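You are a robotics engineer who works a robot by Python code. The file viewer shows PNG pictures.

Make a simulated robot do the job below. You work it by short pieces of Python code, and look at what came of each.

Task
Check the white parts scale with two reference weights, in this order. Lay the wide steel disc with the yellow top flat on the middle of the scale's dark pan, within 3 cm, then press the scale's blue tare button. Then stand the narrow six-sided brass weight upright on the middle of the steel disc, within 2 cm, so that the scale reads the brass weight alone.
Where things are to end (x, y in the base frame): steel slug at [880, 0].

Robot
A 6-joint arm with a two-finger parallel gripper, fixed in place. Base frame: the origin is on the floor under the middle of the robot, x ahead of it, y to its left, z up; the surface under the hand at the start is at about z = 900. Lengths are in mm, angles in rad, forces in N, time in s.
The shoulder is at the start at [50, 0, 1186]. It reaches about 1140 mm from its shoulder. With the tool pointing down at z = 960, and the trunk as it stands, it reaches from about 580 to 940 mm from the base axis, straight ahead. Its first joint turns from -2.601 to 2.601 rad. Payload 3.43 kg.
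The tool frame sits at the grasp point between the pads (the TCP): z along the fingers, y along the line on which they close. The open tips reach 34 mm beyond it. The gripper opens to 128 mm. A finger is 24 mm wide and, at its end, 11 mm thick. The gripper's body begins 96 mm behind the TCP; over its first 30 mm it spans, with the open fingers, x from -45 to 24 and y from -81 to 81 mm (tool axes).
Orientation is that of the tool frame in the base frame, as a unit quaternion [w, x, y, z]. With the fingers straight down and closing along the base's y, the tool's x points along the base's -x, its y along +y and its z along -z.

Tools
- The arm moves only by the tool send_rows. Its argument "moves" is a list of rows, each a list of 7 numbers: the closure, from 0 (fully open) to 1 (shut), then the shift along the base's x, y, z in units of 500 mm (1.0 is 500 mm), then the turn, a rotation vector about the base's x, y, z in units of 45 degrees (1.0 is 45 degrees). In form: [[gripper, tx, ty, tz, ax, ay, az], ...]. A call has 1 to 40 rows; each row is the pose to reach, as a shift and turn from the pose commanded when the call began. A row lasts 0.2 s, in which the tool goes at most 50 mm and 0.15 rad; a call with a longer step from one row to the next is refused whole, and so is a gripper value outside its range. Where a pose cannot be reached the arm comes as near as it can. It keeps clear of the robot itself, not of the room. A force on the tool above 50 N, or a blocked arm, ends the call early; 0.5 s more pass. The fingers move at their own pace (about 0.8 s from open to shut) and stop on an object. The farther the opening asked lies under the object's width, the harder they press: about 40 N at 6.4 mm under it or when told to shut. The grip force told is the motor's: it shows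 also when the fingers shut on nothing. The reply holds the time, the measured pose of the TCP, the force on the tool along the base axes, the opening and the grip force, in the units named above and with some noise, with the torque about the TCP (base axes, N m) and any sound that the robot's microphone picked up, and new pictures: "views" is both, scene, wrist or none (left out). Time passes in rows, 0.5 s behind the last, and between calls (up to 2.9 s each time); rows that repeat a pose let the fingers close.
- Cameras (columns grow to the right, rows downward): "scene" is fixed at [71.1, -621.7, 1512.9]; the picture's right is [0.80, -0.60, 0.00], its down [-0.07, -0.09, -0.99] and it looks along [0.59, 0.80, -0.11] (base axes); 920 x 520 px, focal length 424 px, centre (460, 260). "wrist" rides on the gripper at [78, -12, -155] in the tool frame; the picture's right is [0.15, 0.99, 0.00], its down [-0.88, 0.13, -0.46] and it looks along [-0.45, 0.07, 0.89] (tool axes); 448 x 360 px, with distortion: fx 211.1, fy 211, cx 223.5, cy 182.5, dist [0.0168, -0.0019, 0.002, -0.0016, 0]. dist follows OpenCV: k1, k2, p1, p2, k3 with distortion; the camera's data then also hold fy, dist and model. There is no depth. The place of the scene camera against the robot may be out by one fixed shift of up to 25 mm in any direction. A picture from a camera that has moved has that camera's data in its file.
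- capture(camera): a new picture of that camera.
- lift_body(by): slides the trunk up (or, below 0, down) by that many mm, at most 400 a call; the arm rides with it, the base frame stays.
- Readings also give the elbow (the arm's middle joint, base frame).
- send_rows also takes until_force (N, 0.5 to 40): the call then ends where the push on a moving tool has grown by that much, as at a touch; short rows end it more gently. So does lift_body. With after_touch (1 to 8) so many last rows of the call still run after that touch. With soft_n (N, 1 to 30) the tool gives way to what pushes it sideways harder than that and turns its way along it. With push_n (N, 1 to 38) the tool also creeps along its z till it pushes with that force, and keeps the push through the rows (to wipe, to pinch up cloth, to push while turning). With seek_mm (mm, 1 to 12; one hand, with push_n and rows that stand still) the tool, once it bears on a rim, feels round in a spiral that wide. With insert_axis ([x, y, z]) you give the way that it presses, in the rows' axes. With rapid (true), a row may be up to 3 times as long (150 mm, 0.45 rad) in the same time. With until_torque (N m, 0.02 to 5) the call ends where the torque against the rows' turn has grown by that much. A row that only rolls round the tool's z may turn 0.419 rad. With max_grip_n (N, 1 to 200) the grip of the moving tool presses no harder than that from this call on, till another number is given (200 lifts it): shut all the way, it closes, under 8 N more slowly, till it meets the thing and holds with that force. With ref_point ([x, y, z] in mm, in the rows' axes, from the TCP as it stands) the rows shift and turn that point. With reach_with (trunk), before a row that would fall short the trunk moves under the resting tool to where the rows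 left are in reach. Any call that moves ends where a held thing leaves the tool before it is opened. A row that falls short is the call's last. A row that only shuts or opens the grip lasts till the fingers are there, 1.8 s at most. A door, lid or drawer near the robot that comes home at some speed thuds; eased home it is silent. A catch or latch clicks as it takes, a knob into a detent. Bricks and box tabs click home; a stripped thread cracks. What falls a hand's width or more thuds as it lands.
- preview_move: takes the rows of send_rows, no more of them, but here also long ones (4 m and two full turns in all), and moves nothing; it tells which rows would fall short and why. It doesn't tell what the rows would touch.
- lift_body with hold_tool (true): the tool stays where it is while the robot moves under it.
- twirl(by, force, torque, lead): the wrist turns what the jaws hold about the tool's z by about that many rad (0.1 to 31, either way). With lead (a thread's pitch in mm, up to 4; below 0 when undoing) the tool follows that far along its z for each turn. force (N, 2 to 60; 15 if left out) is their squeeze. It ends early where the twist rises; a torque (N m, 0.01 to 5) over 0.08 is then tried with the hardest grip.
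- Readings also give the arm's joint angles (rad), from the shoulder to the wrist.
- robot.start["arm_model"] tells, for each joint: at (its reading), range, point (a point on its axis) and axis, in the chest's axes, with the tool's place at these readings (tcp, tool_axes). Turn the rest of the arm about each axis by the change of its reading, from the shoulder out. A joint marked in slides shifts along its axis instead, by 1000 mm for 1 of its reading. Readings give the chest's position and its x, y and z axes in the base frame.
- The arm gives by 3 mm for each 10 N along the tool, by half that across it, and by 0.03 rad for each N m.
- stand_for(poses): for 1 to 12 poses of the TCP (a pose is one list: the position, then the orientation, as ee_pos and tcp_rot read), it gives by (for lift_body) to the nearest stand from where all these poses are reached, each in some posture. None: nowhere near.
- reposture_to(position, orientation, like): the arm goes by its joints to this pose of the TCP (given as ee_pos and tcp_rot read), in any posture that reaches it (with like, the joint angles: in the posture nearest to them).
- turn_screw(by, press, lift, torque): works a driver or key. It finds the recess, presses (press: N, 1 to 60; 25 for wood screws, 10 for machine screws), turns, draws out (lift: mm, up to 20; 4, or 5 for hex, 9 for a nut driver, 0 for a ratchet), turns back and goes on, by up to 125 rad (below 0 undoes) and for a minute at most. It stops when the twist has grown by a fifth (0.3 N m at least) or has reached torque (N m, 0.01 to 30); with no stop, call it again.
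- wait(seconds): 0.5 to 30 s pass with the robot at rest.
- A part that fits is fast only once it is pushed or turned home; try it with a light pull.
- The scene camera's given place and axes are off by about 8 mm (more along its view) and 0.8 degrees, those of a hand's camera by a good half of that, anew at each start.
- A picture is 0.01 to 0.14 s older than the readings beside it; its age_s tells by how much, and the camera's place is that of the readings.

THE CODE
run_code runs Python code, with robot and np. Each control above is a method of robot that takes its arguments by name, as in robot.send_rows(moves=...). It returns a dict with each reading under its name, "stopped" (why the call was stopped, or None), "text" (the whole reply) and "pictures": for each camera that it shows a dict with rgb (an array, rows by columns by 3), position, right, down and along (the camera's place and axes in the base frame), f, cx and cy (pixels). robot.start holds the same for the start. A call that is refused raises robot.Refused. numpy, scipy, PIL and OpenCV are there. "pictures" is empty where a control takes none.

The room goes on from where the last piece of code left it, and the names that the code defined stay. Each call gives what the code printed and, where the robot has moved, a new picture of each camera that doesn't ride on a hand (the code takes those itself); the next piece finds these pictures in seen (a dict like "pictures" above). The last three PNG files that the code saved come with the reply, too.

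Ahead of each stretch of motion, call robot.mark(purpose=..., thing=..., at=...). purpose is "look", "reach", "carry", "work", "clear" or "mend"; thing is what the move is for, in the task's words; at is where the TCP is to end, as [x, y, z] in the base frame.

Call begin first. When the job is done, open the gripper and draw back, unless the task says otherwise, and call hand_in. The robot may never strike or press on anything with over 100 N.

Request:
begin()

```text
The code runs in /workdir/runs/start0.
t: 0.0
ee_pos: [802.7, 187.2, 1115.6]
tcp_rot: [-0.001, 0.0, 1.0, -0.001]
contact_force: [0.3, 1.1, -0.3]
torque: [0.03, -0.03, 0.03]
gripper_width: 127.9
grip_force: 0.0
joint angles: [-0.244, 1.792, 0.0, 0.276, 0.0, -1.792, 0.244]
elbow: [706.4, 165.1, 1338.7]
trunk travel left (down, up): [-661.0, 49.0]
chest position: [-0.7, 0.8, 1186.6]
chest axes: [[1.0, 0.0, 0.0], [0.0, 1.0, 0.0], [0.0, 0.0, 1.0]]
at 0 s; pictures: scene
```

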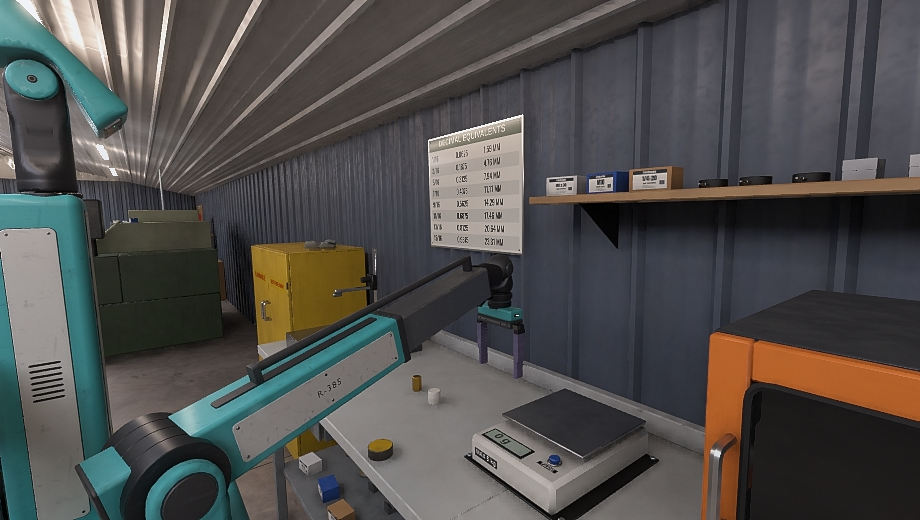

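```python
from PIL import Image
import cv2
print(robot.start.keys())
print(robot.start['arm_model'])
s=robot.capture(camera='scene'); w=robot.capture(camera='wrist')
S=s['pictures']['scene']; W=w['pictures']['wrist']
print({k:v for k,v in S.items() if k!='rgb'}); print({k:v for k,v in W.items() if k!='rgb'})
Image.fromarray(S['rgb']).crop((340,340,680,520)).resize((1530,810),Image.LANCZOS).save('s.png')
Image.fromarray(W['rgb']).resize((1344,1080),Image.LANCZOS).save('w.png')
```

```text
dict_keys(['stopped', 'text', 't', 'ee_pos', 'tcp_rot', 'contact_force', 'torque', 'gripper_width', 'grip_force', 'joint angles', 'elbow', 'trunk travel left (down, up)', 'chest position', 'chest axes', 'pictures', 'arm_model'])
{'at': [-0.24417, 1.79228, 0.0, 0.27559, 0.0, -1.79228, 0.24417], 'range': [[-2.56563, 2.56563], [0.66323, 2.40855], [0.0, 0.0], [0.0, 0.38397], [-2.86234, 2.86234], [-2.00713, 2.00713], [-3.00197, 3.00197]], 'point': [[50.1, 0.0, -129.8], [50.1, 0.0, 0.2], [428.7, 94.3, 88.0], [708.5, 164.0, 152.9], [708.5, 164.0, 152.9], [803.2, 187.6, 174.9], [803.2, 187.6, 109.9]], 'axis': [[0.0, 0.0, -1.0], [0.2418, -0.9703, 0.0], [0.0, 0.0, 0.0], [0.9466, 0.2359, 0.2196], [0.9466, 0.2359, 0.2196], [0.2418, -0.9703, 0.0], [0.0, 0.0, -1.0]], 'slides': [False, False, False, True, False, False, False], 'tcp': [803.2, 187.6, -71.1], 'tool_axes': [[-1.0, 0.0, 0.0], [0.0, 1.0, 0.0], [0.0, 0.0, -1.0]]}
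{'position': array([  71.1, -621.7, 1512.9]), 'right': array([ 0.8025, -0.5967,  0.    ]), 'down': array([-0.0677, -0.0911, -0.9935]), 'along': array([ 0.5928,  0.7973, -0.1135]), 'f': 423.6, 'cx': 460.0, 'cy': 260.0, 'age_s': 0.062}
{'position': array([ 725.7,  176.9, 1268.3]), 'right': array([-0.1457,  0.9893, -0.0012]), 'down': array([0.8805, 0.1301, 0.4559]), 'along': array([ 0.4512,  0.0653, -0.8901]), 'f': 211.1, 'cx': 223.5, 'cy': 182.5, 'fy': 211.0, 'dist': array([ 0.0168, -0.0019,  0.002 , -0.0016,  0.    ]), 'model': 'radial', 'age_s': 0.039}
at 0 s; pictures: s.png, w.png
```

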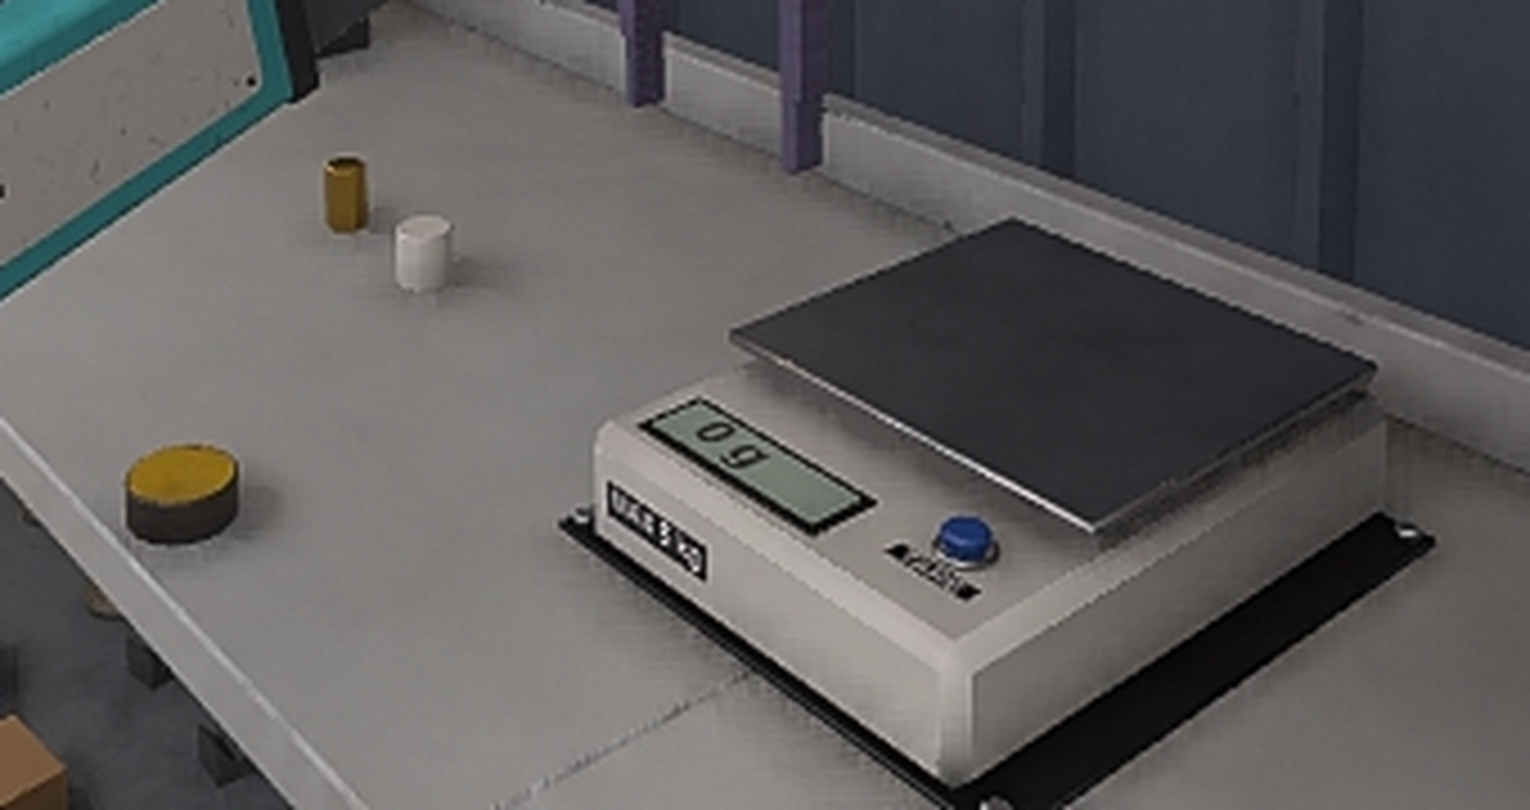

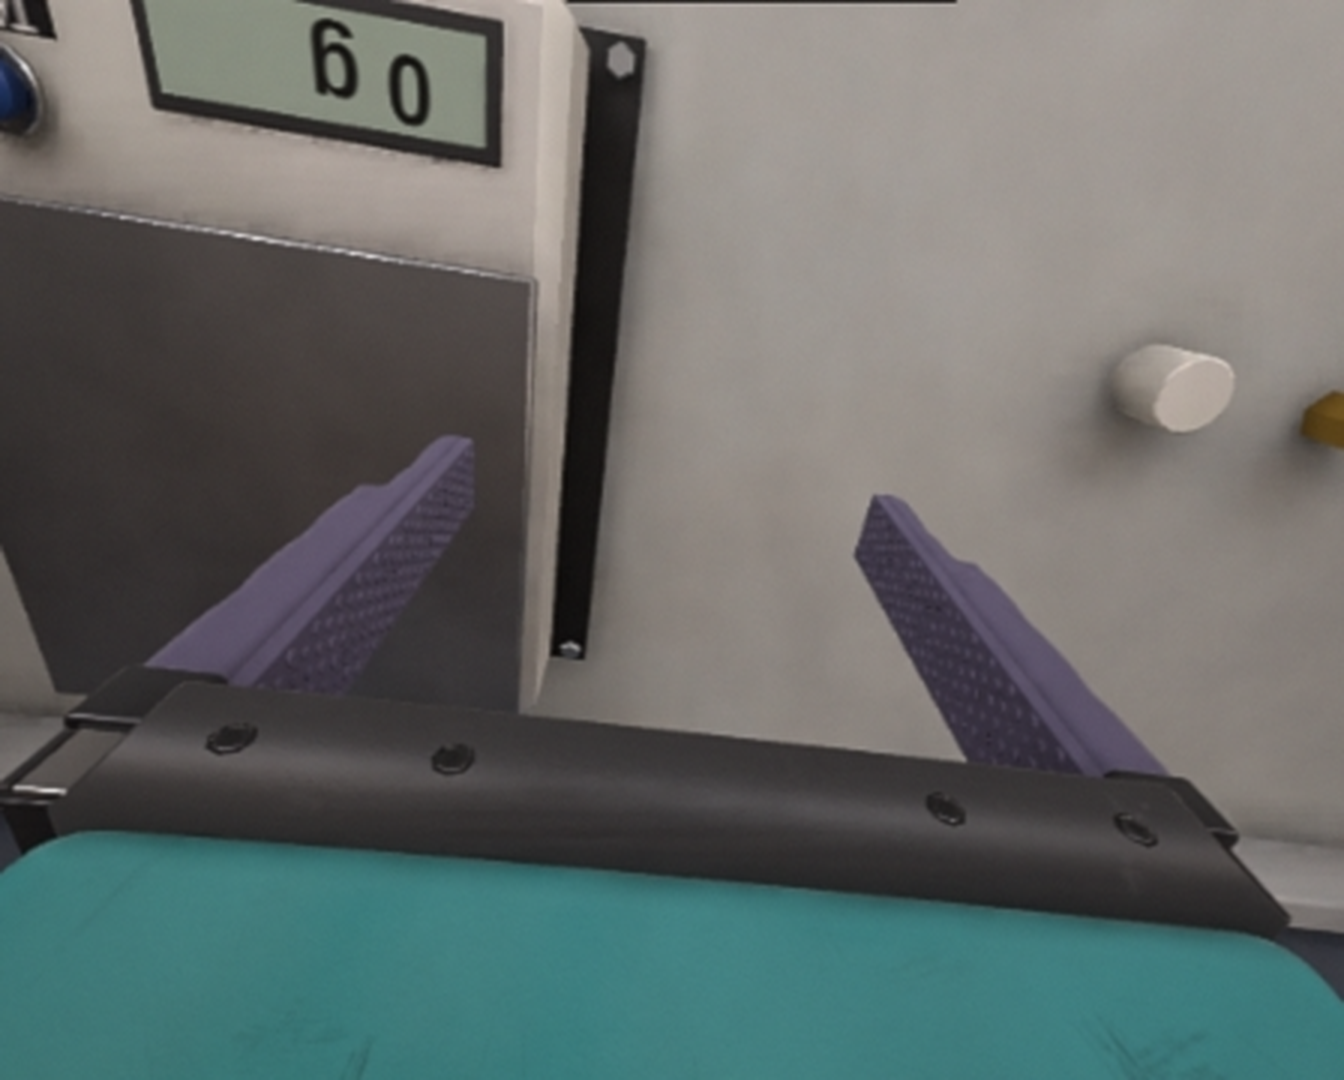

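```python
from scipy.spatial.transform import Rotation as Rot
def ray(C,u,v):
    if 'dist' in C:
        K=np.array([[C['f'],0,C['cx']],[0,C['fy'],C['cy']],[0,0,1]])
        x,y=cv2.undistortPoints(np.array([[[u,v]]],float),K,np.array(C['dist'])).ravel()
    else:
        x,y=(u-C['cx'])/C['f'],(v-C['cy'])/C['f']
    d=np.array(C['right'])*x+np.array(C['down'])*y+np.array(C['along'])
    return np.array(C['position'],float),d/np.linalg.norm(d)
def onz(C,u,v,z):
    p,d=ray(C,u,v); return p+d*(z-p[2])/d[2]
def proj(C,P):
    P=np.atleast_2d(np.array(P,float))-C['position']
    Q=np.c_[P@C['right'],P@C['down'],P@C['along']]
    K=np.array([[C['f'],0,C['cx']],[0,C.get('fy',C['f']),C['cy']],[0,0,1]])
    return cv2.projectPoints(Q,np.zeros(3),np.zeros(3),K,np.array(C.get('dist',np.zeros(5)),float))[0].reshape(-1,2)
def tri(*rs):
    A=np.zeros((3,3));b=np.zeros(3)
    for p,d in rs:
        M=np.eye(3)-np.outer(d,d);A+=M;b+=M@p
    X=np.linalg.solve(A,b)
    return X.round(1),[round(float(np.linalg.norm(np.cross(X-p,d))),1) for p,d in rs]
sc=lambda x,y:(340+(x+.5)/4.5-.5,340+(y+.5)/4.5-.5)
wc=lambda x,y:((x+.5)/3-.5,(y+.5)/3-.5)
S0,W0=S,W
for n,a,b in [('pan corner',(730,333),(533,281)),('white top',(424,227),(1195,393)),('bolt',(582,515),(621,60)),('disp c',(699,397),(501,167)),('disp c2',(638,426),(503,20)),('disp c3',(879,502),(155,108)),('plate corner',(558,523),(646,38)),('button',(966,530),(-5,88))]:
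    print(n,tri(ray(S,*sc(*a)),ray(W,*wc(*b))))
for z in (920,925,930): print('disc top',onz(S,*sc(182,474),z))
print('disc bottom front',onz(S,*sc(182,544),900))
print('brass bottom', onz(S,*sc(347,224),900), onz(W,*wc(1335,420),900))
print('white bottom', onz(S,*sc(424,280),900), onz(W,*wc(1148,381),900))
for z in (970,980,990):
    print(z,[onz(S,*sc(*a),z).round(0) for a in [(730,333),(1014,218),(1377,367),(1094,527)]])
print(proj(S,[[802.7,187.2+64+5,1115.6-34],[802.7,187.2-64-5,1115.6-34]]), sc(645,102), sc(802,167))
```

```text
pan corner (array([ 754.4,  126.5, 1010.9]), [2.7, 2.7])
white top (array([760. , 438.2, 961.1]), [2.0, 2.0])
bolt (array([667.5, 145.4, 926.3]), [0.9, 0.9])
disp c (array([718.1, 109.9, 992.4]), [2.0, 2.0])
disp c2 (array([674.8, 109.3, 990.7]), [2.2, 2.2])
disp c3 (array([720.7, -15.6, 990.1]), [4.7, 4.7])
plate corner (array([657.7, 154.6, 920.9]), [1.3, 1.3])
button (array([724.6, -65. , 997.2]), [6.4, 6.4])
disc top [517.2283315  320.99936629 920.        ]
disc top [513.46607538 313.0494644  925.        ]
disc top [509.70381925 305.09956251 930.        ]
disc bottom front [500.84401004 288.38136145 900.        ]
brass bottom [791.54878775 598.96393181 900.        ] [771.23213219 575.45666679 900.        ]
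white bottom [786.21765138 482.32064967 900.        ] [765.57484956 457.85030749 900.        ]
970 [array([813., 187., 970.]), array([1083.,  194.,  970.]), array([1086.,  -68.,  970.]), array([821., -72., 970.])]
980 [array([799., 172., 980.]), array([1064.,  179.,  980.]), array([1067.,  -78.,  980.]), array([807., -82., 980.])]
990 [array([786., 157., 990.]), array([1045.,  164.,  990.]), array([1048.,  -88.,  990.]), array([793., -92., 990.])]
[[482.66161623 367.09704072]
 [517.50751474 383.04850915]] (482.94444444444446, 362.27777777777777) (517.8333333333334, 376.72222222222223)
at 0 s; pictures: none, as the robot has not moved
```

```python
def avg(cam,n=5):
    L=[robot.capture(camera=cam)['pictures'][cam] for i in range(n)]
    C=dict(L[-1]); C['rgb']=np.mean([l['rgb'] for l in L],0).round().astype(np.uint8)
    for k in ('position','right','down','along'): C[k]=np.mean([l[k] for l in L],0)
    return C
from PIL import ImageDraw
def zoom(C,box,k,name,pts=None,step=10):
    im=Image.fromarray(C['rgb']).crop(box).resize(((box[2]-box[0])*k,(box[3]-box[1])*k),Image.BICUBIC)
    d=ImageDraw.Draw(im)
    for u in range((box[0]+step-1)//step*step,box[2],step):
        x=(u-box[0]+.5)*k; d.line([(x,0),(x,8)],fill='red'); d.text((x+2,8),str(u),fill='red')
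    for v in range((box[1]+step-1)//step*step,box[3],step):
        y=(v-box[1]+.5)*k; d.line([(0,y),(8,y)],fill='red'); d.text((10,y-4),str(v),fill='red')
    if pts is not None:
        for u,v in pts:
            x=(u-box[0]+.5)*k;y=(v-box[1]+.5)*k; d.ellipse([x-2,y-2,x+2,y+2],fill='lime')
    im.save(name)
S=avg('scene');W=avg('wrist');S0,W0=S,W
T=np.array([802.9,187.4,1115.6])
fp=[T+[sx*12,sy*yy,-34] for sx in(-1,1) for sy in (-1,1) for yy in (64,75)]
zoom(S,(460,290,550,390),10,'a.png',proj(S,fp))
zoom(S,(355,365,455,470),10,'b.png')
zoom(W,(100,100,348,260),5,'c.png',proj(W,fp))
print(robot.capture(camera='wrist')['text'])
```

```text
taken
at 0 s; pictures: a.png, b.png, c.png
```

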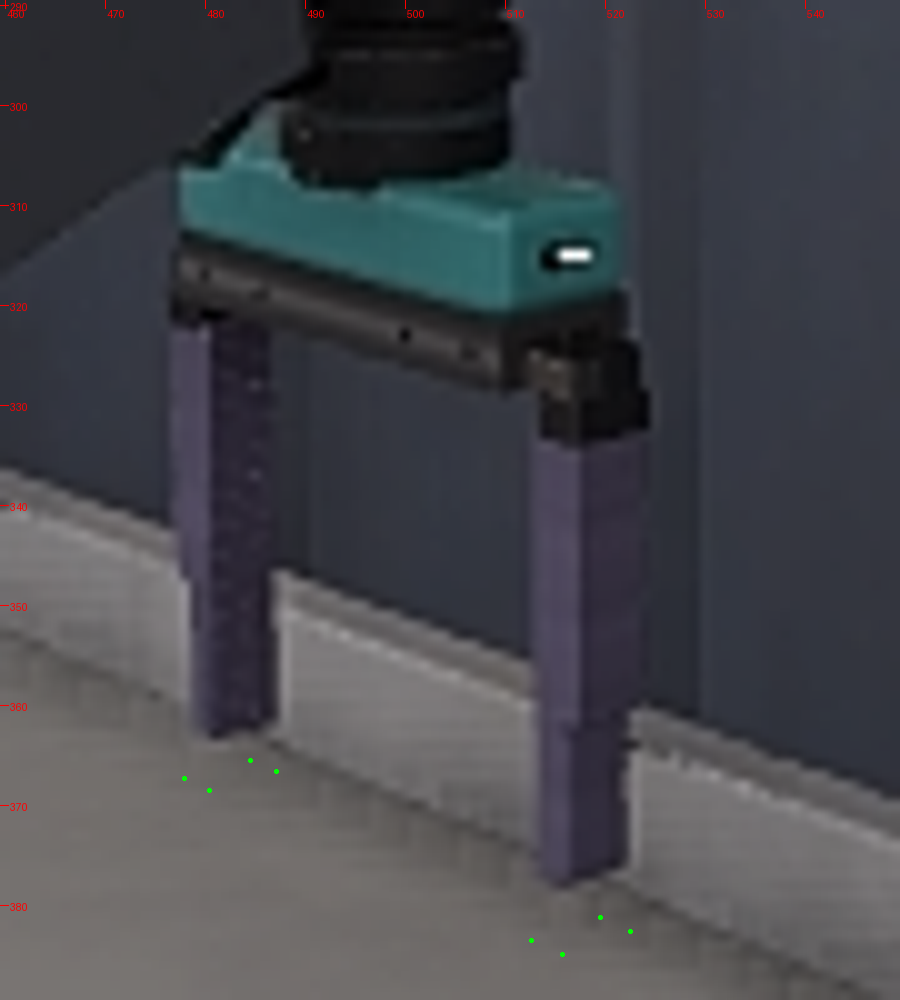

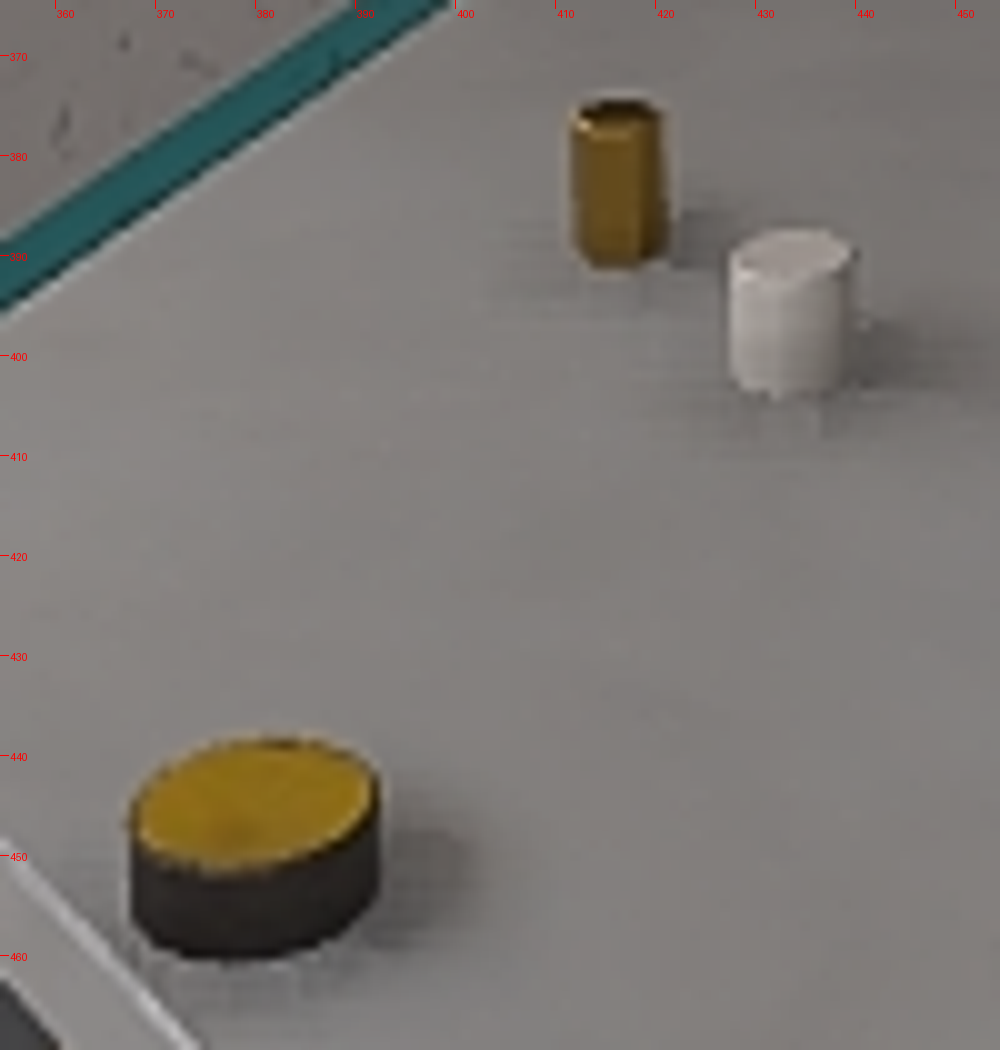

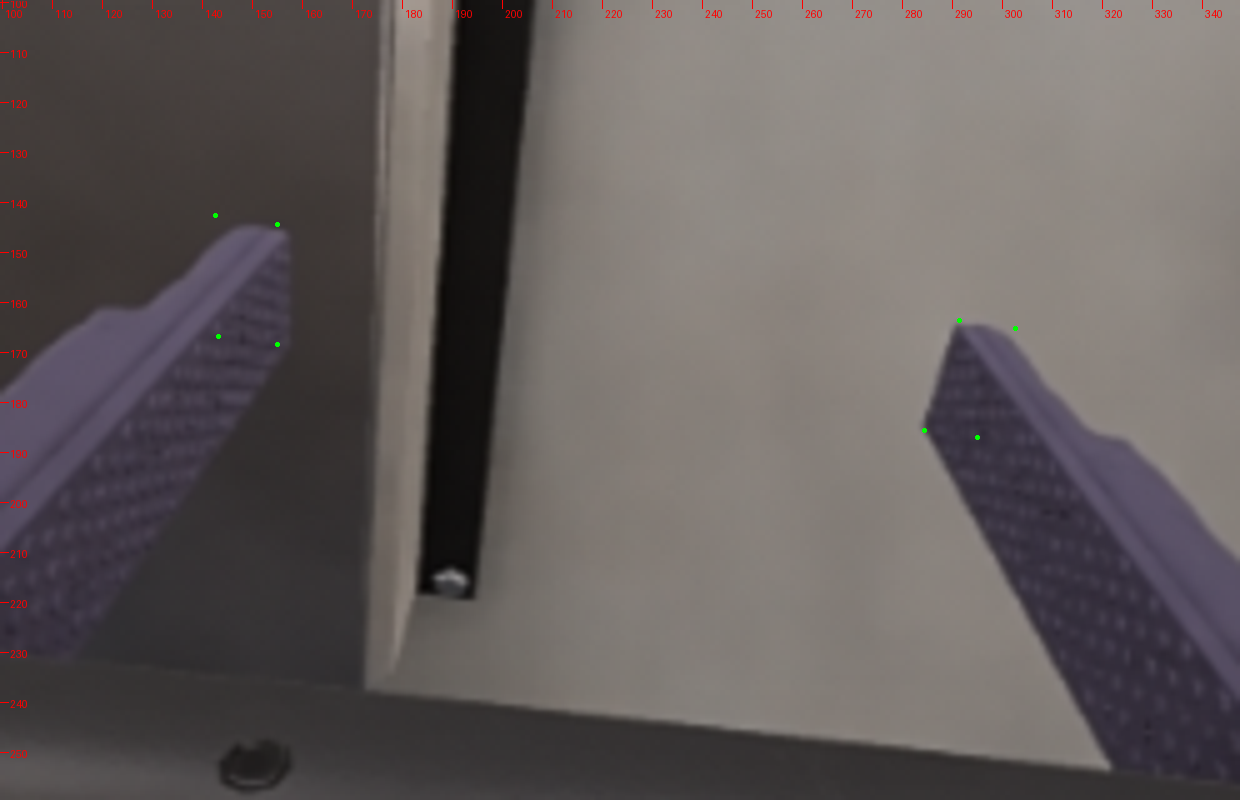

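```python
from scipy.optimize import least_squares
def adj(C,t,r):
    D=dict(C);R=Rot.from_rotvec(r)
    D['position']=C['position']+t
    for k in('right','down','along'):D[k]=R.apply(C[k])
    return D
pairs=[('pan corner',(730,333),(533,281)),('white top',(424,227),(1195,393)),('bolt',(582,515),(621,60)),('disp c',(699,397),(501,167)),('disp c2',(638,426),(503,20)),('disp c3',(879,502),(155,108)),('plate corner',(558,523),(646,38)),('white bot',(424,280),(1148,381))]
def res(x):
    A=adj(S0,x[0:3],x[3:6]);B=adj(W0,x[6:9],x[9:12])
    r=list(x[0:3]/14)+list(x[3:6]/0.01)+list(x[6:9]/3)+list(x[9:12]/0.006)
    P=x[15:].reshape(-1,3)
    for (n,a,b),p in zip(pairs,P):
        r+=list((proj(A,p)[0]-sc(*a))/.7)+list((proj(B,p)[0]-wc(*b))/.8)
    r+=list((proj(A,T+[-12,64,-34])[0]-[481,363.3])/.7)+list((proj(A,T+[-12,-74,-34])[0]-[516,378.3])/.7)
    for q,uv in [([-12,-64,-34],(157.3,146)),([12,-64,-34],(157.3,169)),([-12,64,-34],(291,164.5)),([12,64,-34],(284.5,185))]:
        r+=list((proj(B,T+q)[0]-uv)/1)
    hx,hy,z=x[12:15]
    for (sx,sy),a in zip([(-1,1),(1,1),(1,-1),(-1,-1)],[(730,333),(1014,218),(1377,367),(1094,527)]):
        r+=list((proj(A,[880+sx*hx,sy*hy,z])[0]-sc(*a))/1)
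    r+=list((P[0]-[880-hx,hy,z])/3)
    r+=[(P[7][2]-900)/4,(P[6][2]-903)/4]
    return np.array(r)
x0=np.r_[np.zeros(12),120,120,1000,np.concatenate([tri(ray(S0,*sc(*a)),ray(W0,*wc(*b)))[0] for n,a,b in pairs])]
o=least_squares(res,x0,x_scale=np.r_[[1]*3,[.001]*3,[1]*3,[.001]*3,[1]*27]);x=o.x
np.set_printoptions(suppress=True,precision=3,linewidth=150)
print(x[:15],o.cost);print(x[15:].reshape(-1,3));print(o.fun.round(1))
SA=adj(S0,x[0:3],x[3:6]);WA=adj(W0,x[6:9],x[9:12]);cal=x.copy()
for z in (920,925,930):print('disc',onz(SA,380,444.9,z),np.linalg.norm(onz(SA,367.4,444.9,z)-onz(SA,392.6,444.9,z)))
print('disc bot',onz(SA,380.2,453.6,900))
print('brass bot',onz(SA,416.7,389,900),onz(WA,*wc(1335,420),900))
for z in (940,945,950):print('brass top',onz(SA,416.2,376.2,z),np.linalg.norm(onz(SA,411.5,376.2,z)-onz(SA,421,376.2,z)))
for z in (975,980,985,990):print('button',onz(SA,*sc(966,530),z))
```

```text
[-23.47  -15.428  -3.762   0.003   0.005  -0.008  -1.624  -0.861   2.496  -0.002  -0.001  -0.001 125.176 123.386 994.747] 5.951175927425129
[[752.912 123.13  994.341]
 [762.7   453.61  940.608]
 [661.812 142.918 908.455]
 [714.391 105.44  976.069]
 [668.292 104.854 974.973]
 [715.23  -25.223 975.817]
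 [651.368 152.673 903.01 ]
 [764.915 458.339 899.2  ]]
[-1.7 -1.1 -0.3  0.3  0.5 -0.8 -0.5 -0.3  0.8 -0.3 -0.2 -0.2  0.  -0.1 -0.   0.2 -0.1 -0.1 -0.1  0.   0.4  0.   0.2 -0.2  0.4 -0.   0.1 -0.1 -0.5
  0.  -0.2  0.1 -0.4  0.2 -0.2  0.2 -0.1 -0.  -0.   0.  -0.2 -0.3 -0.1 -0.   0.   0.  -0.7  0.1 -0.2 -0.7 -0.2 -0.1  0.5 -0.4  0.1  0.9  0.5 -0.4
  0.7  0.2  0.6 -0.  -0.2  0.4 -0.6 -0.1 -0.1 -0.2  0. ]
disc [495.843 298.993 920.   ] 64.2636934380509
disc [492.039 291.048 925.   ] 63.718289344118766
disc [488.235 283.104 930.   ] 63.17288525018638
disc bot [493.156 293.709 900.   ]
brass bot [771.89  574.798 900.   ] [770.544 575.89  900.   ]
brass top [778.864 588.222 940.   ] 33.12400692637898
brass top [772.44  577.457 945.   ] 32.83300556431195
brass top [766.016 566.692 950.   ] 32.54200420224468
button [732.536 -66.73  975.   ]
button [726.125 -72.069 980.   ]
button [719.714 -77.409 985.   ]
button [713.302 -82.748 990.   ]
at 0 s; pictures: none, as the robot has not moved
```

```python
R0=Rot.from_quat([0,1,0,0])
def q2R(q): return Rot.from_quat([q[1],q[2],q[3],q[0]])
def R2q(R): q=R.as_quat(); return [q[3],q[0],q[1],q[2]]
cmd={'p':np.array([803.0,187.5,1115.3]),'R':R0,'g':0.0}
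from scipy.interpolate import BSpline
def rows(pts,R=None,g=None,vmax=42,wmax=.12,gspan=(0,1),rspan=(0,1),n=None):
    # B-spline through start and end with pts as control points, eased speed
    P=np.array([cmd['p']]+[np.array(p,float) for p in pts]);k=min(2,len(P)-1)
    t=np.r_[[0]*k,np.linspace(0,1,len(P)-k+1),[1]*k]
    C=BSpline(t,P,k)(np.linspace(0,1,600));L=np.r_[0,np.cumsum(np.linalg.norm(np.diff(C,axis=0),axis=1))]
    R=cmd['R'] if R is None else R; g=cmd['g'] if g is None else g
    rv=(R*cmd['R'].inv()).as_rotvec()
    for N in range(n or 2,41):
        v=np.minimum(1,np.minimum((np.arange(N)+.7)/2.5,(N-np.arange(N)-.3)/2.5));s=np.cumsum(v)/v.sum()
        sr=np.clip((s-rspan[0])/(rspan[1]-rspan[0]),0,1)
        if np.diff(np.r_[0,s]).max()*L[-1]<=vmax and np.diff(np.r_[0,sr]).max()*np.linalg.norm(rv)<=wmax:break
    out=[]
    for si,ri in zip(s,sr):
        p=np.array([np.interp(si*L[-1],L,C[:,j]) for j in range(3)])
        gi=cmd['g']+(g-cmd['g'])*np.clip((si-gspan[0])/(gspan[1]-gspan[0]),0,1)
        out.append([float(gi)]+list(map(float,(p-cmd['p'])/500))+list(map(float,rv*ri/(np.pi/4))))
    return out,dict(p=P[-1],R=R,g=g)
def go(pts,R=None,g=None,views=None,kw={},**k):
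    m,c=rows(pts,R,g,**k)
    a=dict(moves=m,**kw)
    if views:a['views']=views
    r=robot.send_rows(**a);cmd.update(c);print(len(m),'rows');print(r['text']);return r
gw=lambda w:1-w/128
m,c=rows([[520,285,1100],[493,293,1010],[493,293,937]],g=gw(95))
print(robot.preview_move(moves=m)['text'])
az=np.arctan2(576,722)
for tilt in (0,5,8,10,15):
    R=Rot.from_rotvec([0,0,az])*Rot.from_rotvec([0,-np.radians(tilt),0])*R0
    print(tilt,R.apply([0,0,1]),robot.stand_for(poses=[[772,576,945]+R2q(R)])['text'])
```

```text
would fall short: row 2, 3, 4, 5, 6, 7, 8 (row 2: the arm would meet the robot's body; short by 8.0 mm and 0.0 rad; another posture of the arm reaches the last pose; with reach_with the robot looks for a place from which the rows are in reach)
0 [ 0.  0. -1.] by: None
5 [ 0.068  0.054 -0.996] by: None
8 [ 0.109  0.087 -0.99 ] by: None
10 [ 0.136  0.108 -0.985] by: None
15 [ 0.202  0.161 -0.966] by: None
at 0 s; pictures: scene
```

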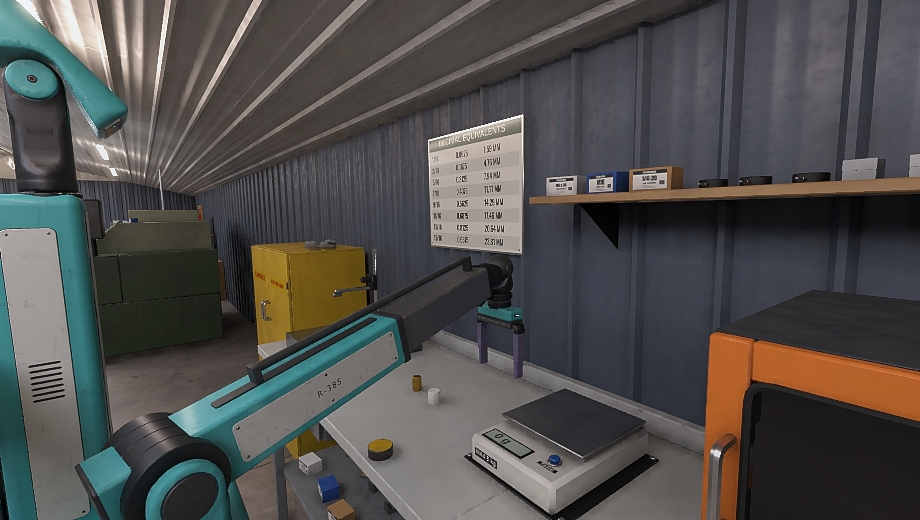

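```python
def pv(p,R=R0):
    rv=(R*cmd['R'].inv()).as_rotvec()
    return robot.preview_move(moves=[[cmd['g']]+list(map(float,(np.array(p)-cmd['p'])/500))+list(map(float,rv/(np.pi/4)))])['text']
def ori(az,tilt=0,roll=0): return Rot.from_rotvec([0,0,np.radians(az)])*Rot.from_rotvec([0,-np.radians(tilt),0])*Rot.from_rotvec([0,0,np.radians(roll)])*R0
for pts in ([[493,293,1010]],[[493,293,990]],[[493,293,1000],[493,293,937]],[[493,293,1030]]):
    m,c=rows(pts,g=gw(95));print(pts,robot.preview_move(moves=m)['text'])
for p in ([493,293,937],[880,0,1032],[880,0,1080],[880,0,1120],[720,-75,1020],[720,-75,1080],[700,150,1070]):
    print(p,pv(p),robot.stand_for(poses=[p+R2q(R0)])['text'])
for tilt in (0,5,8,10,15,20,30):
    print(tilt,pv([772,576,945],ori(38.6,tilt)))
```

```text
[[493, 293, 1010]] every row is in reach
[[493, 293, 990]] every row is in reach
[[493, 293, 1000], [493, 293, 937]] every row is in reach
[[493, 293, 1030]] every row is in reach
[493, 293, 937] every row is in reach by: 0.0
[880, 0, 1032] every row is in reach by: 0.0
[880, 0, 1080] every row is in reach by: 0.0
[880, 0, 1120] every row is in reach by: 0.0
[720, -75, 1020] every row is in reach by: 0.0
[720, -75, 1080] every row is in reach by: 0.0
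[700, 150, 1070] every row is in reach by: 0.0
0 would fall short: row 1 (row 1: joint 3 at its end (1 is at the shoulder); short by 54.0 mm and 0.087 rad; no clear posture reaches the last pose from here; it does with the tool turned by [0.332, -0.401, 0.0] rad about the base axes; with reach_with the robot looks for a place from which the rows are in reach)
5 would fall short: row 1 (row 1: joint 3 at its end (1 is at the shoulder); short by 13.0 mm and 0.017 rad; no clear posture reaches the last pose from here; it does with the tool turned by [0.524, -0.052, 0.035] rad about the base axes; with reach_with the robot looks for a place from which the rows are in reach)
8 every row is in reach
10 every row is in reach
15 every row is in reach
20 every row is in reach
30 every row is in reach
at 0 s; pictures: scene
```

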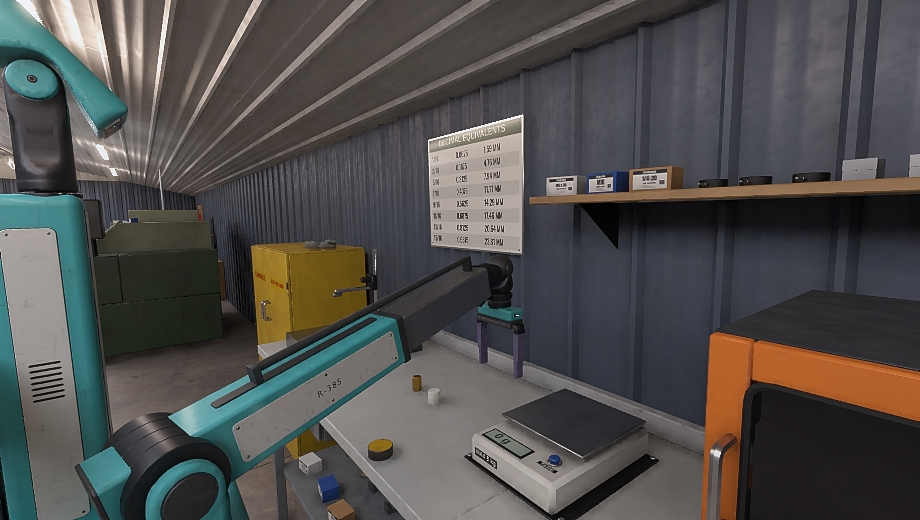

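```python
robot.mark(purpose='reach',thing='steel disc',at=[493,293,938])
r=go([[495,293,995]],g=gw(96))
def wcal(C):
    # the correction found at the start, carried in the camera's axes
    M0=np.c_[W0['right'],W0['down'],W0['along']];M=np.c_[C['right'],C['down'],C['along']]
    A=M@M0.T
    return adj(C,A@cal[6:9],A@cal[9:12])
W1=avg('wrist');S1=avg('scene')
zoom(W1,(0,0,448,360),3,'a.png',step=20)
zoom(S1,(330,370,450,480),8,'b.png')
```

```text
11 rows
t: 2.6
ee_pos: [494.0, 294.5, 993.9]
tcp_rot: [0.002, 0.001, 1.0, -0.001]
contact_force: [-0.2, 0.1, 0.9]
torque: [0.0, -0.02, 0.0]
gripper_width: 96.1
grip_force: 0.0
joint angles: [-0.586, 1.676, 0.0, 0.016, -0.003, -1.672, 0.59]
elbow: [410.7, 240.2, 1230.4]
joints allow a turn about the tool's z of: [2.269, -3.491]
trunk travel left (down, up): [-661.0, 49.0]
chest position: [-0.8, 0.9, 1186.6]
chest axes: [[1.0, 0.0, 0.0002], [0.0, 1.0, 0.0], [-0.0002, 0.0, 1.0]]
at 3 s; pictures: scene, a.png, b.png
```

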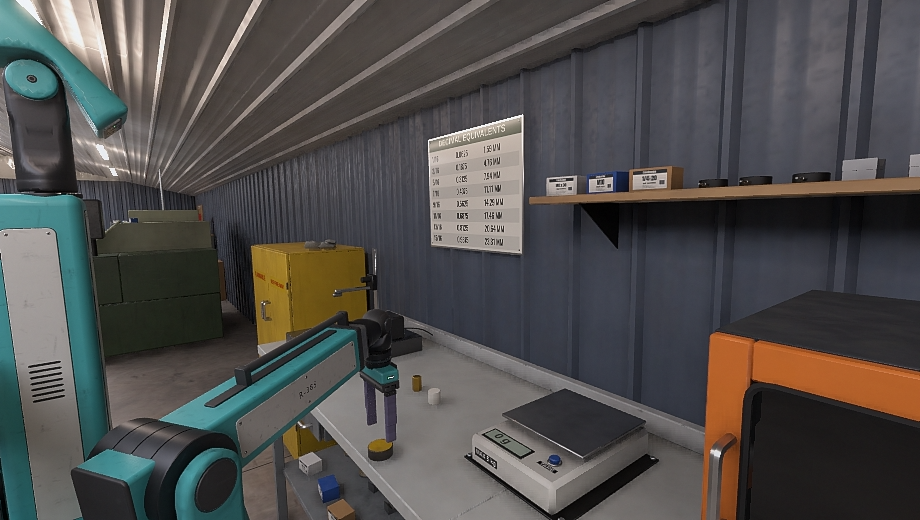

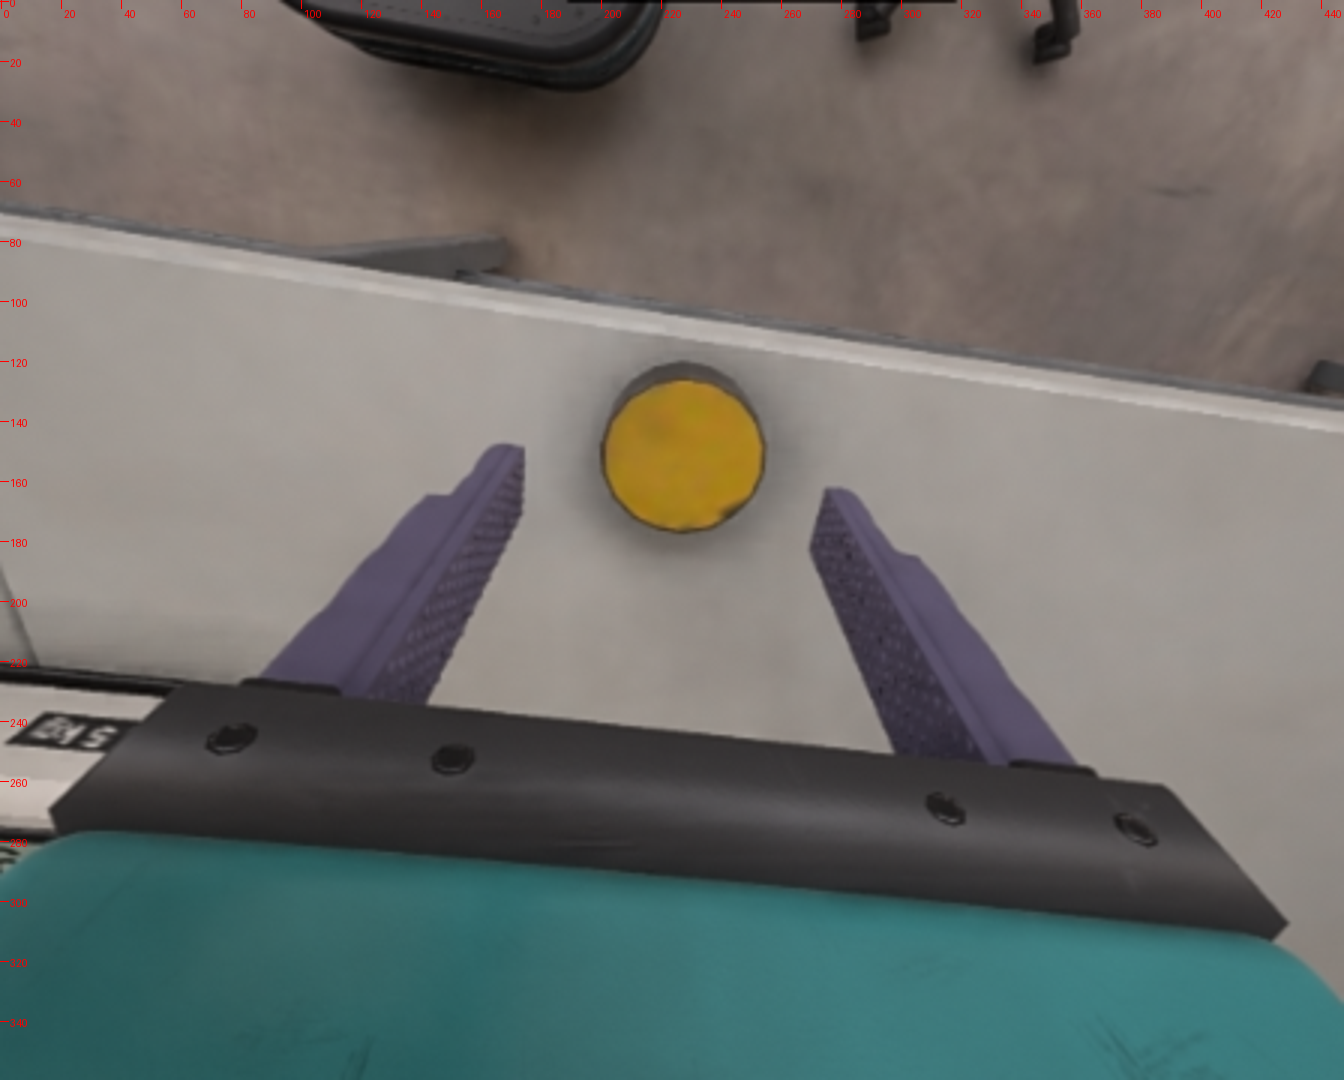

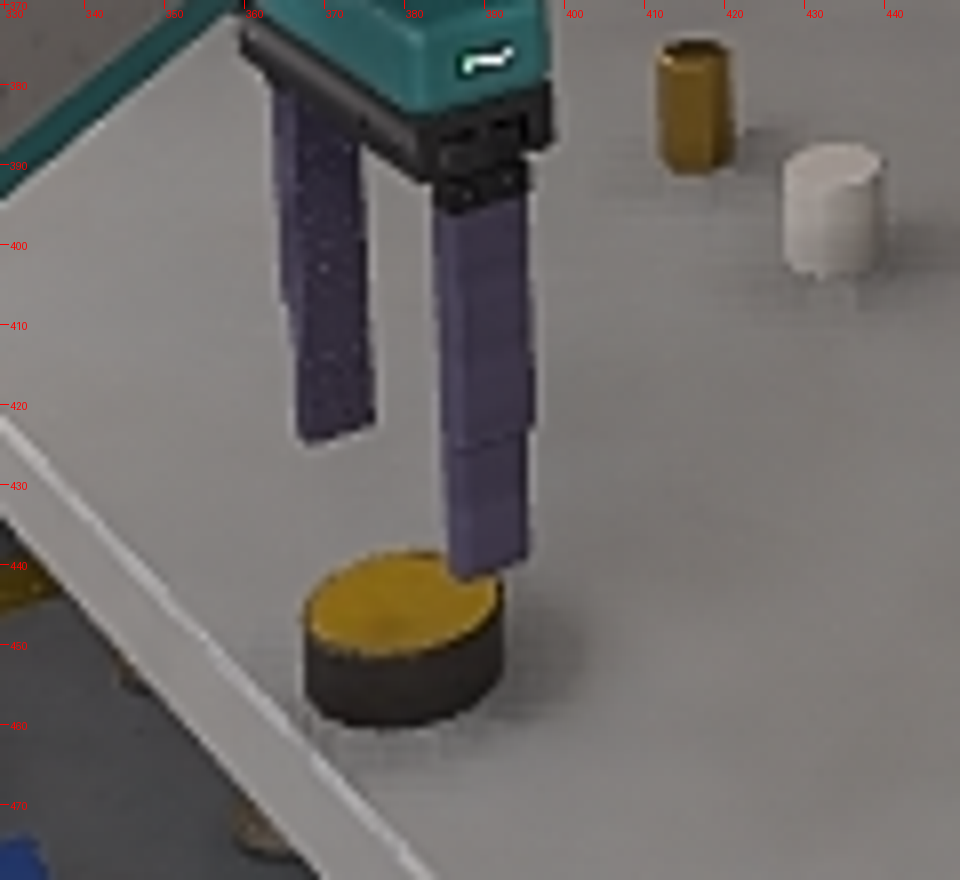

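```python
def yellow(C,z,box=None):
    h=cv2.cvtColor(C['rgb'],cv2.COLOR_RGB2HSV)
    m=((h[...,0]>15)&(h[...,0]<32)&(h[...,1]>140)&(h[...,2]>90)).astype(np.uint8)
    c=max(cv2.findContours(m,cv2.RETR_EXTERNAL,cv2.CHAIN_APPROX_NONE)[0],key=cv2.contourArea)[:,0]
    P=np.array([onz(C,u,v,z)[:2] for u,v in c])
    o=least_squares(lambda x:np.linalg.norm(P-x[:2],axis=1)-x[2],np.r_[P.mean(0),30],loss='soft_l1',f_scale=.5)
    return o.x
B=wcal(W1)
print(yellow(B,924),yellow(W1,924))
print(tri(ray(B,227.3,151),ray(SA,380,444.9)))
T1=np.array([494,294.5,993.9])
print(proj(SA,[T1+[-12,48,-34],T1+[-12,-58,-34],T1+[12,48,-34],T1+[12,-58,-34]]))
print(onz(B,228,120,900),onz(B,228,125.5,924))
```

```text
[494.56  298.103  29.416] [495.092 299.268  29.087]
(array([494.4, 297.7, 920.7]), [0.8, 0.8])
[[367.1   424.903]
 [386.09  442.412]
 [375.578 422.101]
 [394.995 439.137]]
[462.836 294.325 900.   ] [464.02  294.116 924.   ]
at 3 s; pictures: none, as the robot has not moved
```

```python
robot.mark(purpose='reach',thing='steel disc',at=[495,298,938])
m,c=rows([[495.3,298.5,970],[495.3,298.5,939]],g=gw(84),vmax=22)
m.append([1.0]+m[-1][1:]);c['g']=1.0
r=robot.send_rows(moves=m);cmd.update(c);print(r['text'])
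W2=avg('wrist',3);zoom(W2,(0,0,448,360),3,'a.png',step=20)
for z in (920,922,924,926):print(z,yellow(wcal(W2),z),yellow(B,z))
```

```text
t: 5.5
ee_pos: [494.5, 298.8, 938.4]
tcp_rot: [0.001, 0.001, 1.0, -0.001]
contact_force: [0.4, -0.5, -0.1]
torque: [-0.01, -0.03, 0.02]
gripper_width: 63.0
grip_force: 39.7
joint angles: [-0.592, 1.569, 0.0, 0.016, -0.003, -1.567, 0.595]
elbow: [408.3, 243.9, 1184.6]
joints allow a turn about the tool's z of: [2.269, -3.491]
trunk travel left (down, up): [-661.0, 49.0]
chest position: [-0.6, 0.9, 1186.6]
chest axes: [[1.0, 0.0, 0.0], [0.0, 1.0, -0.0001], [0.0, 0.0001, 1.0]]
920 [496.53  297.415  29.748] [495.944 298.367  29.93 ]
922 [495.617 297.285  29.409] [495.252 298.235  29.673]
924 [494.703 297.156  29.07 ] [494.56  298.103  29.416]
926 [493.79  297.026  28.731] [493.868 297.97   29.16 ]
at 6 s; pictures: scene, a.png
```

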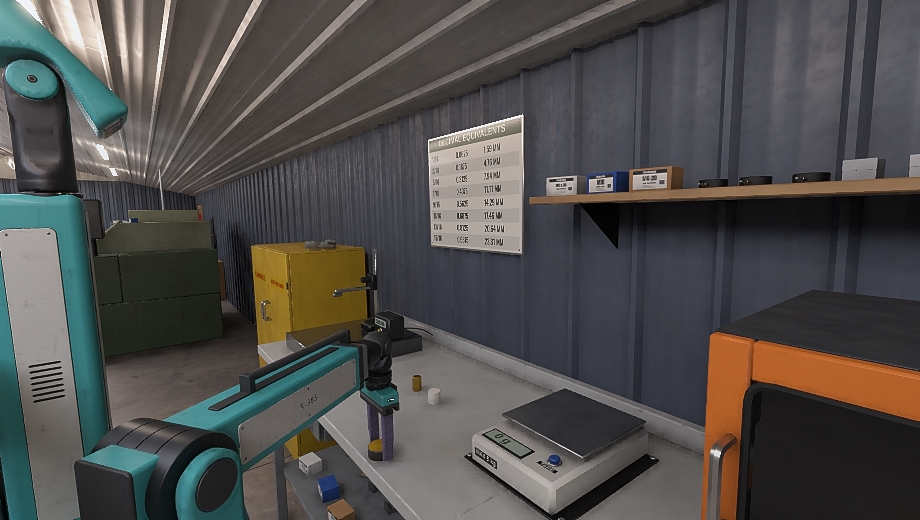

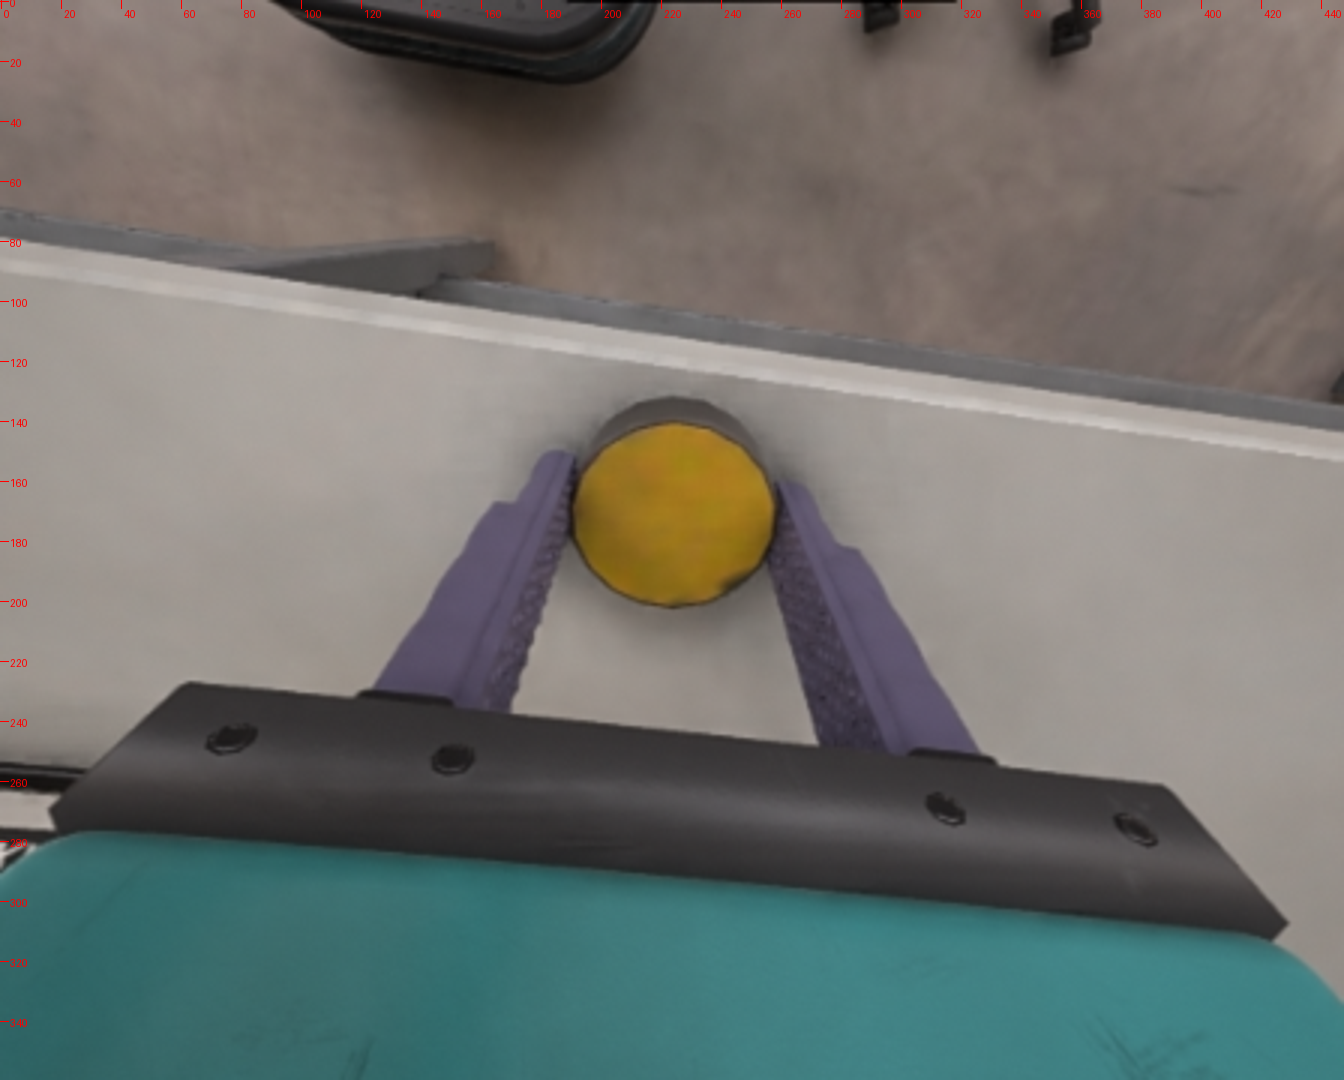

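```python
pts=[[497,297,1025],[640,190,1078],[880,0,1090],[880,0,1049]]
m,c=rows(pts)
print((np.array(m)[:,1:4]*500+cmd['p']).round())
t=robot.preview_move(moves=m)['text'];print(t)
if t.startswith('every'):
    robot.mark(purpose='carry',thing='steel disc',at=[880,0,1033])
    r=go(pts)
    W3=avg('wrist',3);S3=avg('scene',3)
    zoom(W3,(0,0,448,360),3,'a.png',step=20);zoom(S3,(450,340,680,520),6,'b.png',step=20)
```

```text
[[ 496.  298.  950.]
 [ 500.  295.  978.]
 [ 516.  283. 1013.]
 [ 542.  263. 1038.]
 [ 572.  241. 1053.]
 [ 604.  217. 1063.]
 [ 636.  192. 1070.]
 [ 668.  167. 1075.]
 [ 700.  142. 1079.]
 [ 732.  117. 1082.]
 [ 764.   92. 1084.]
 [ 796.   66. 1085.]
 [ 828.   41. 1083.]
 [ 860.   16. 1075.]
 [ 878.    2. 1060.]
 [ 880.    0. 1049.]]
every row is in reach
16 rows
t: 9.1
ee_pos: [881.6, -2.9, 1047.4]
tcp_rot: [0.001, 0.002, 1.0, -0.001]
contact_force: [0.8, 0.1, -6.8]
torque: [0.0, -0.01, 0.02]
gripper_width: 63.0
grip_force: 40.0
joint angles: [0.002, 1.7, 0.0, 0.318, -0.002, -1.698, 0.002]
elbow: [781.3, -1.6, 1282.3]
joints allow a turn about the tool's z of: [2.967, -2.967]
trunk travel left (down, up): [-661.0, 49.0]
chest position: [1.3, 1.6, 1187.6]
chest axes: [[1.0, 0.0, -0.0005], [0.0, 1.0, 0.0], [0.0005, 0.0, 1.0]]
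at 9 s; pictures: scene, a.png, b.png
```

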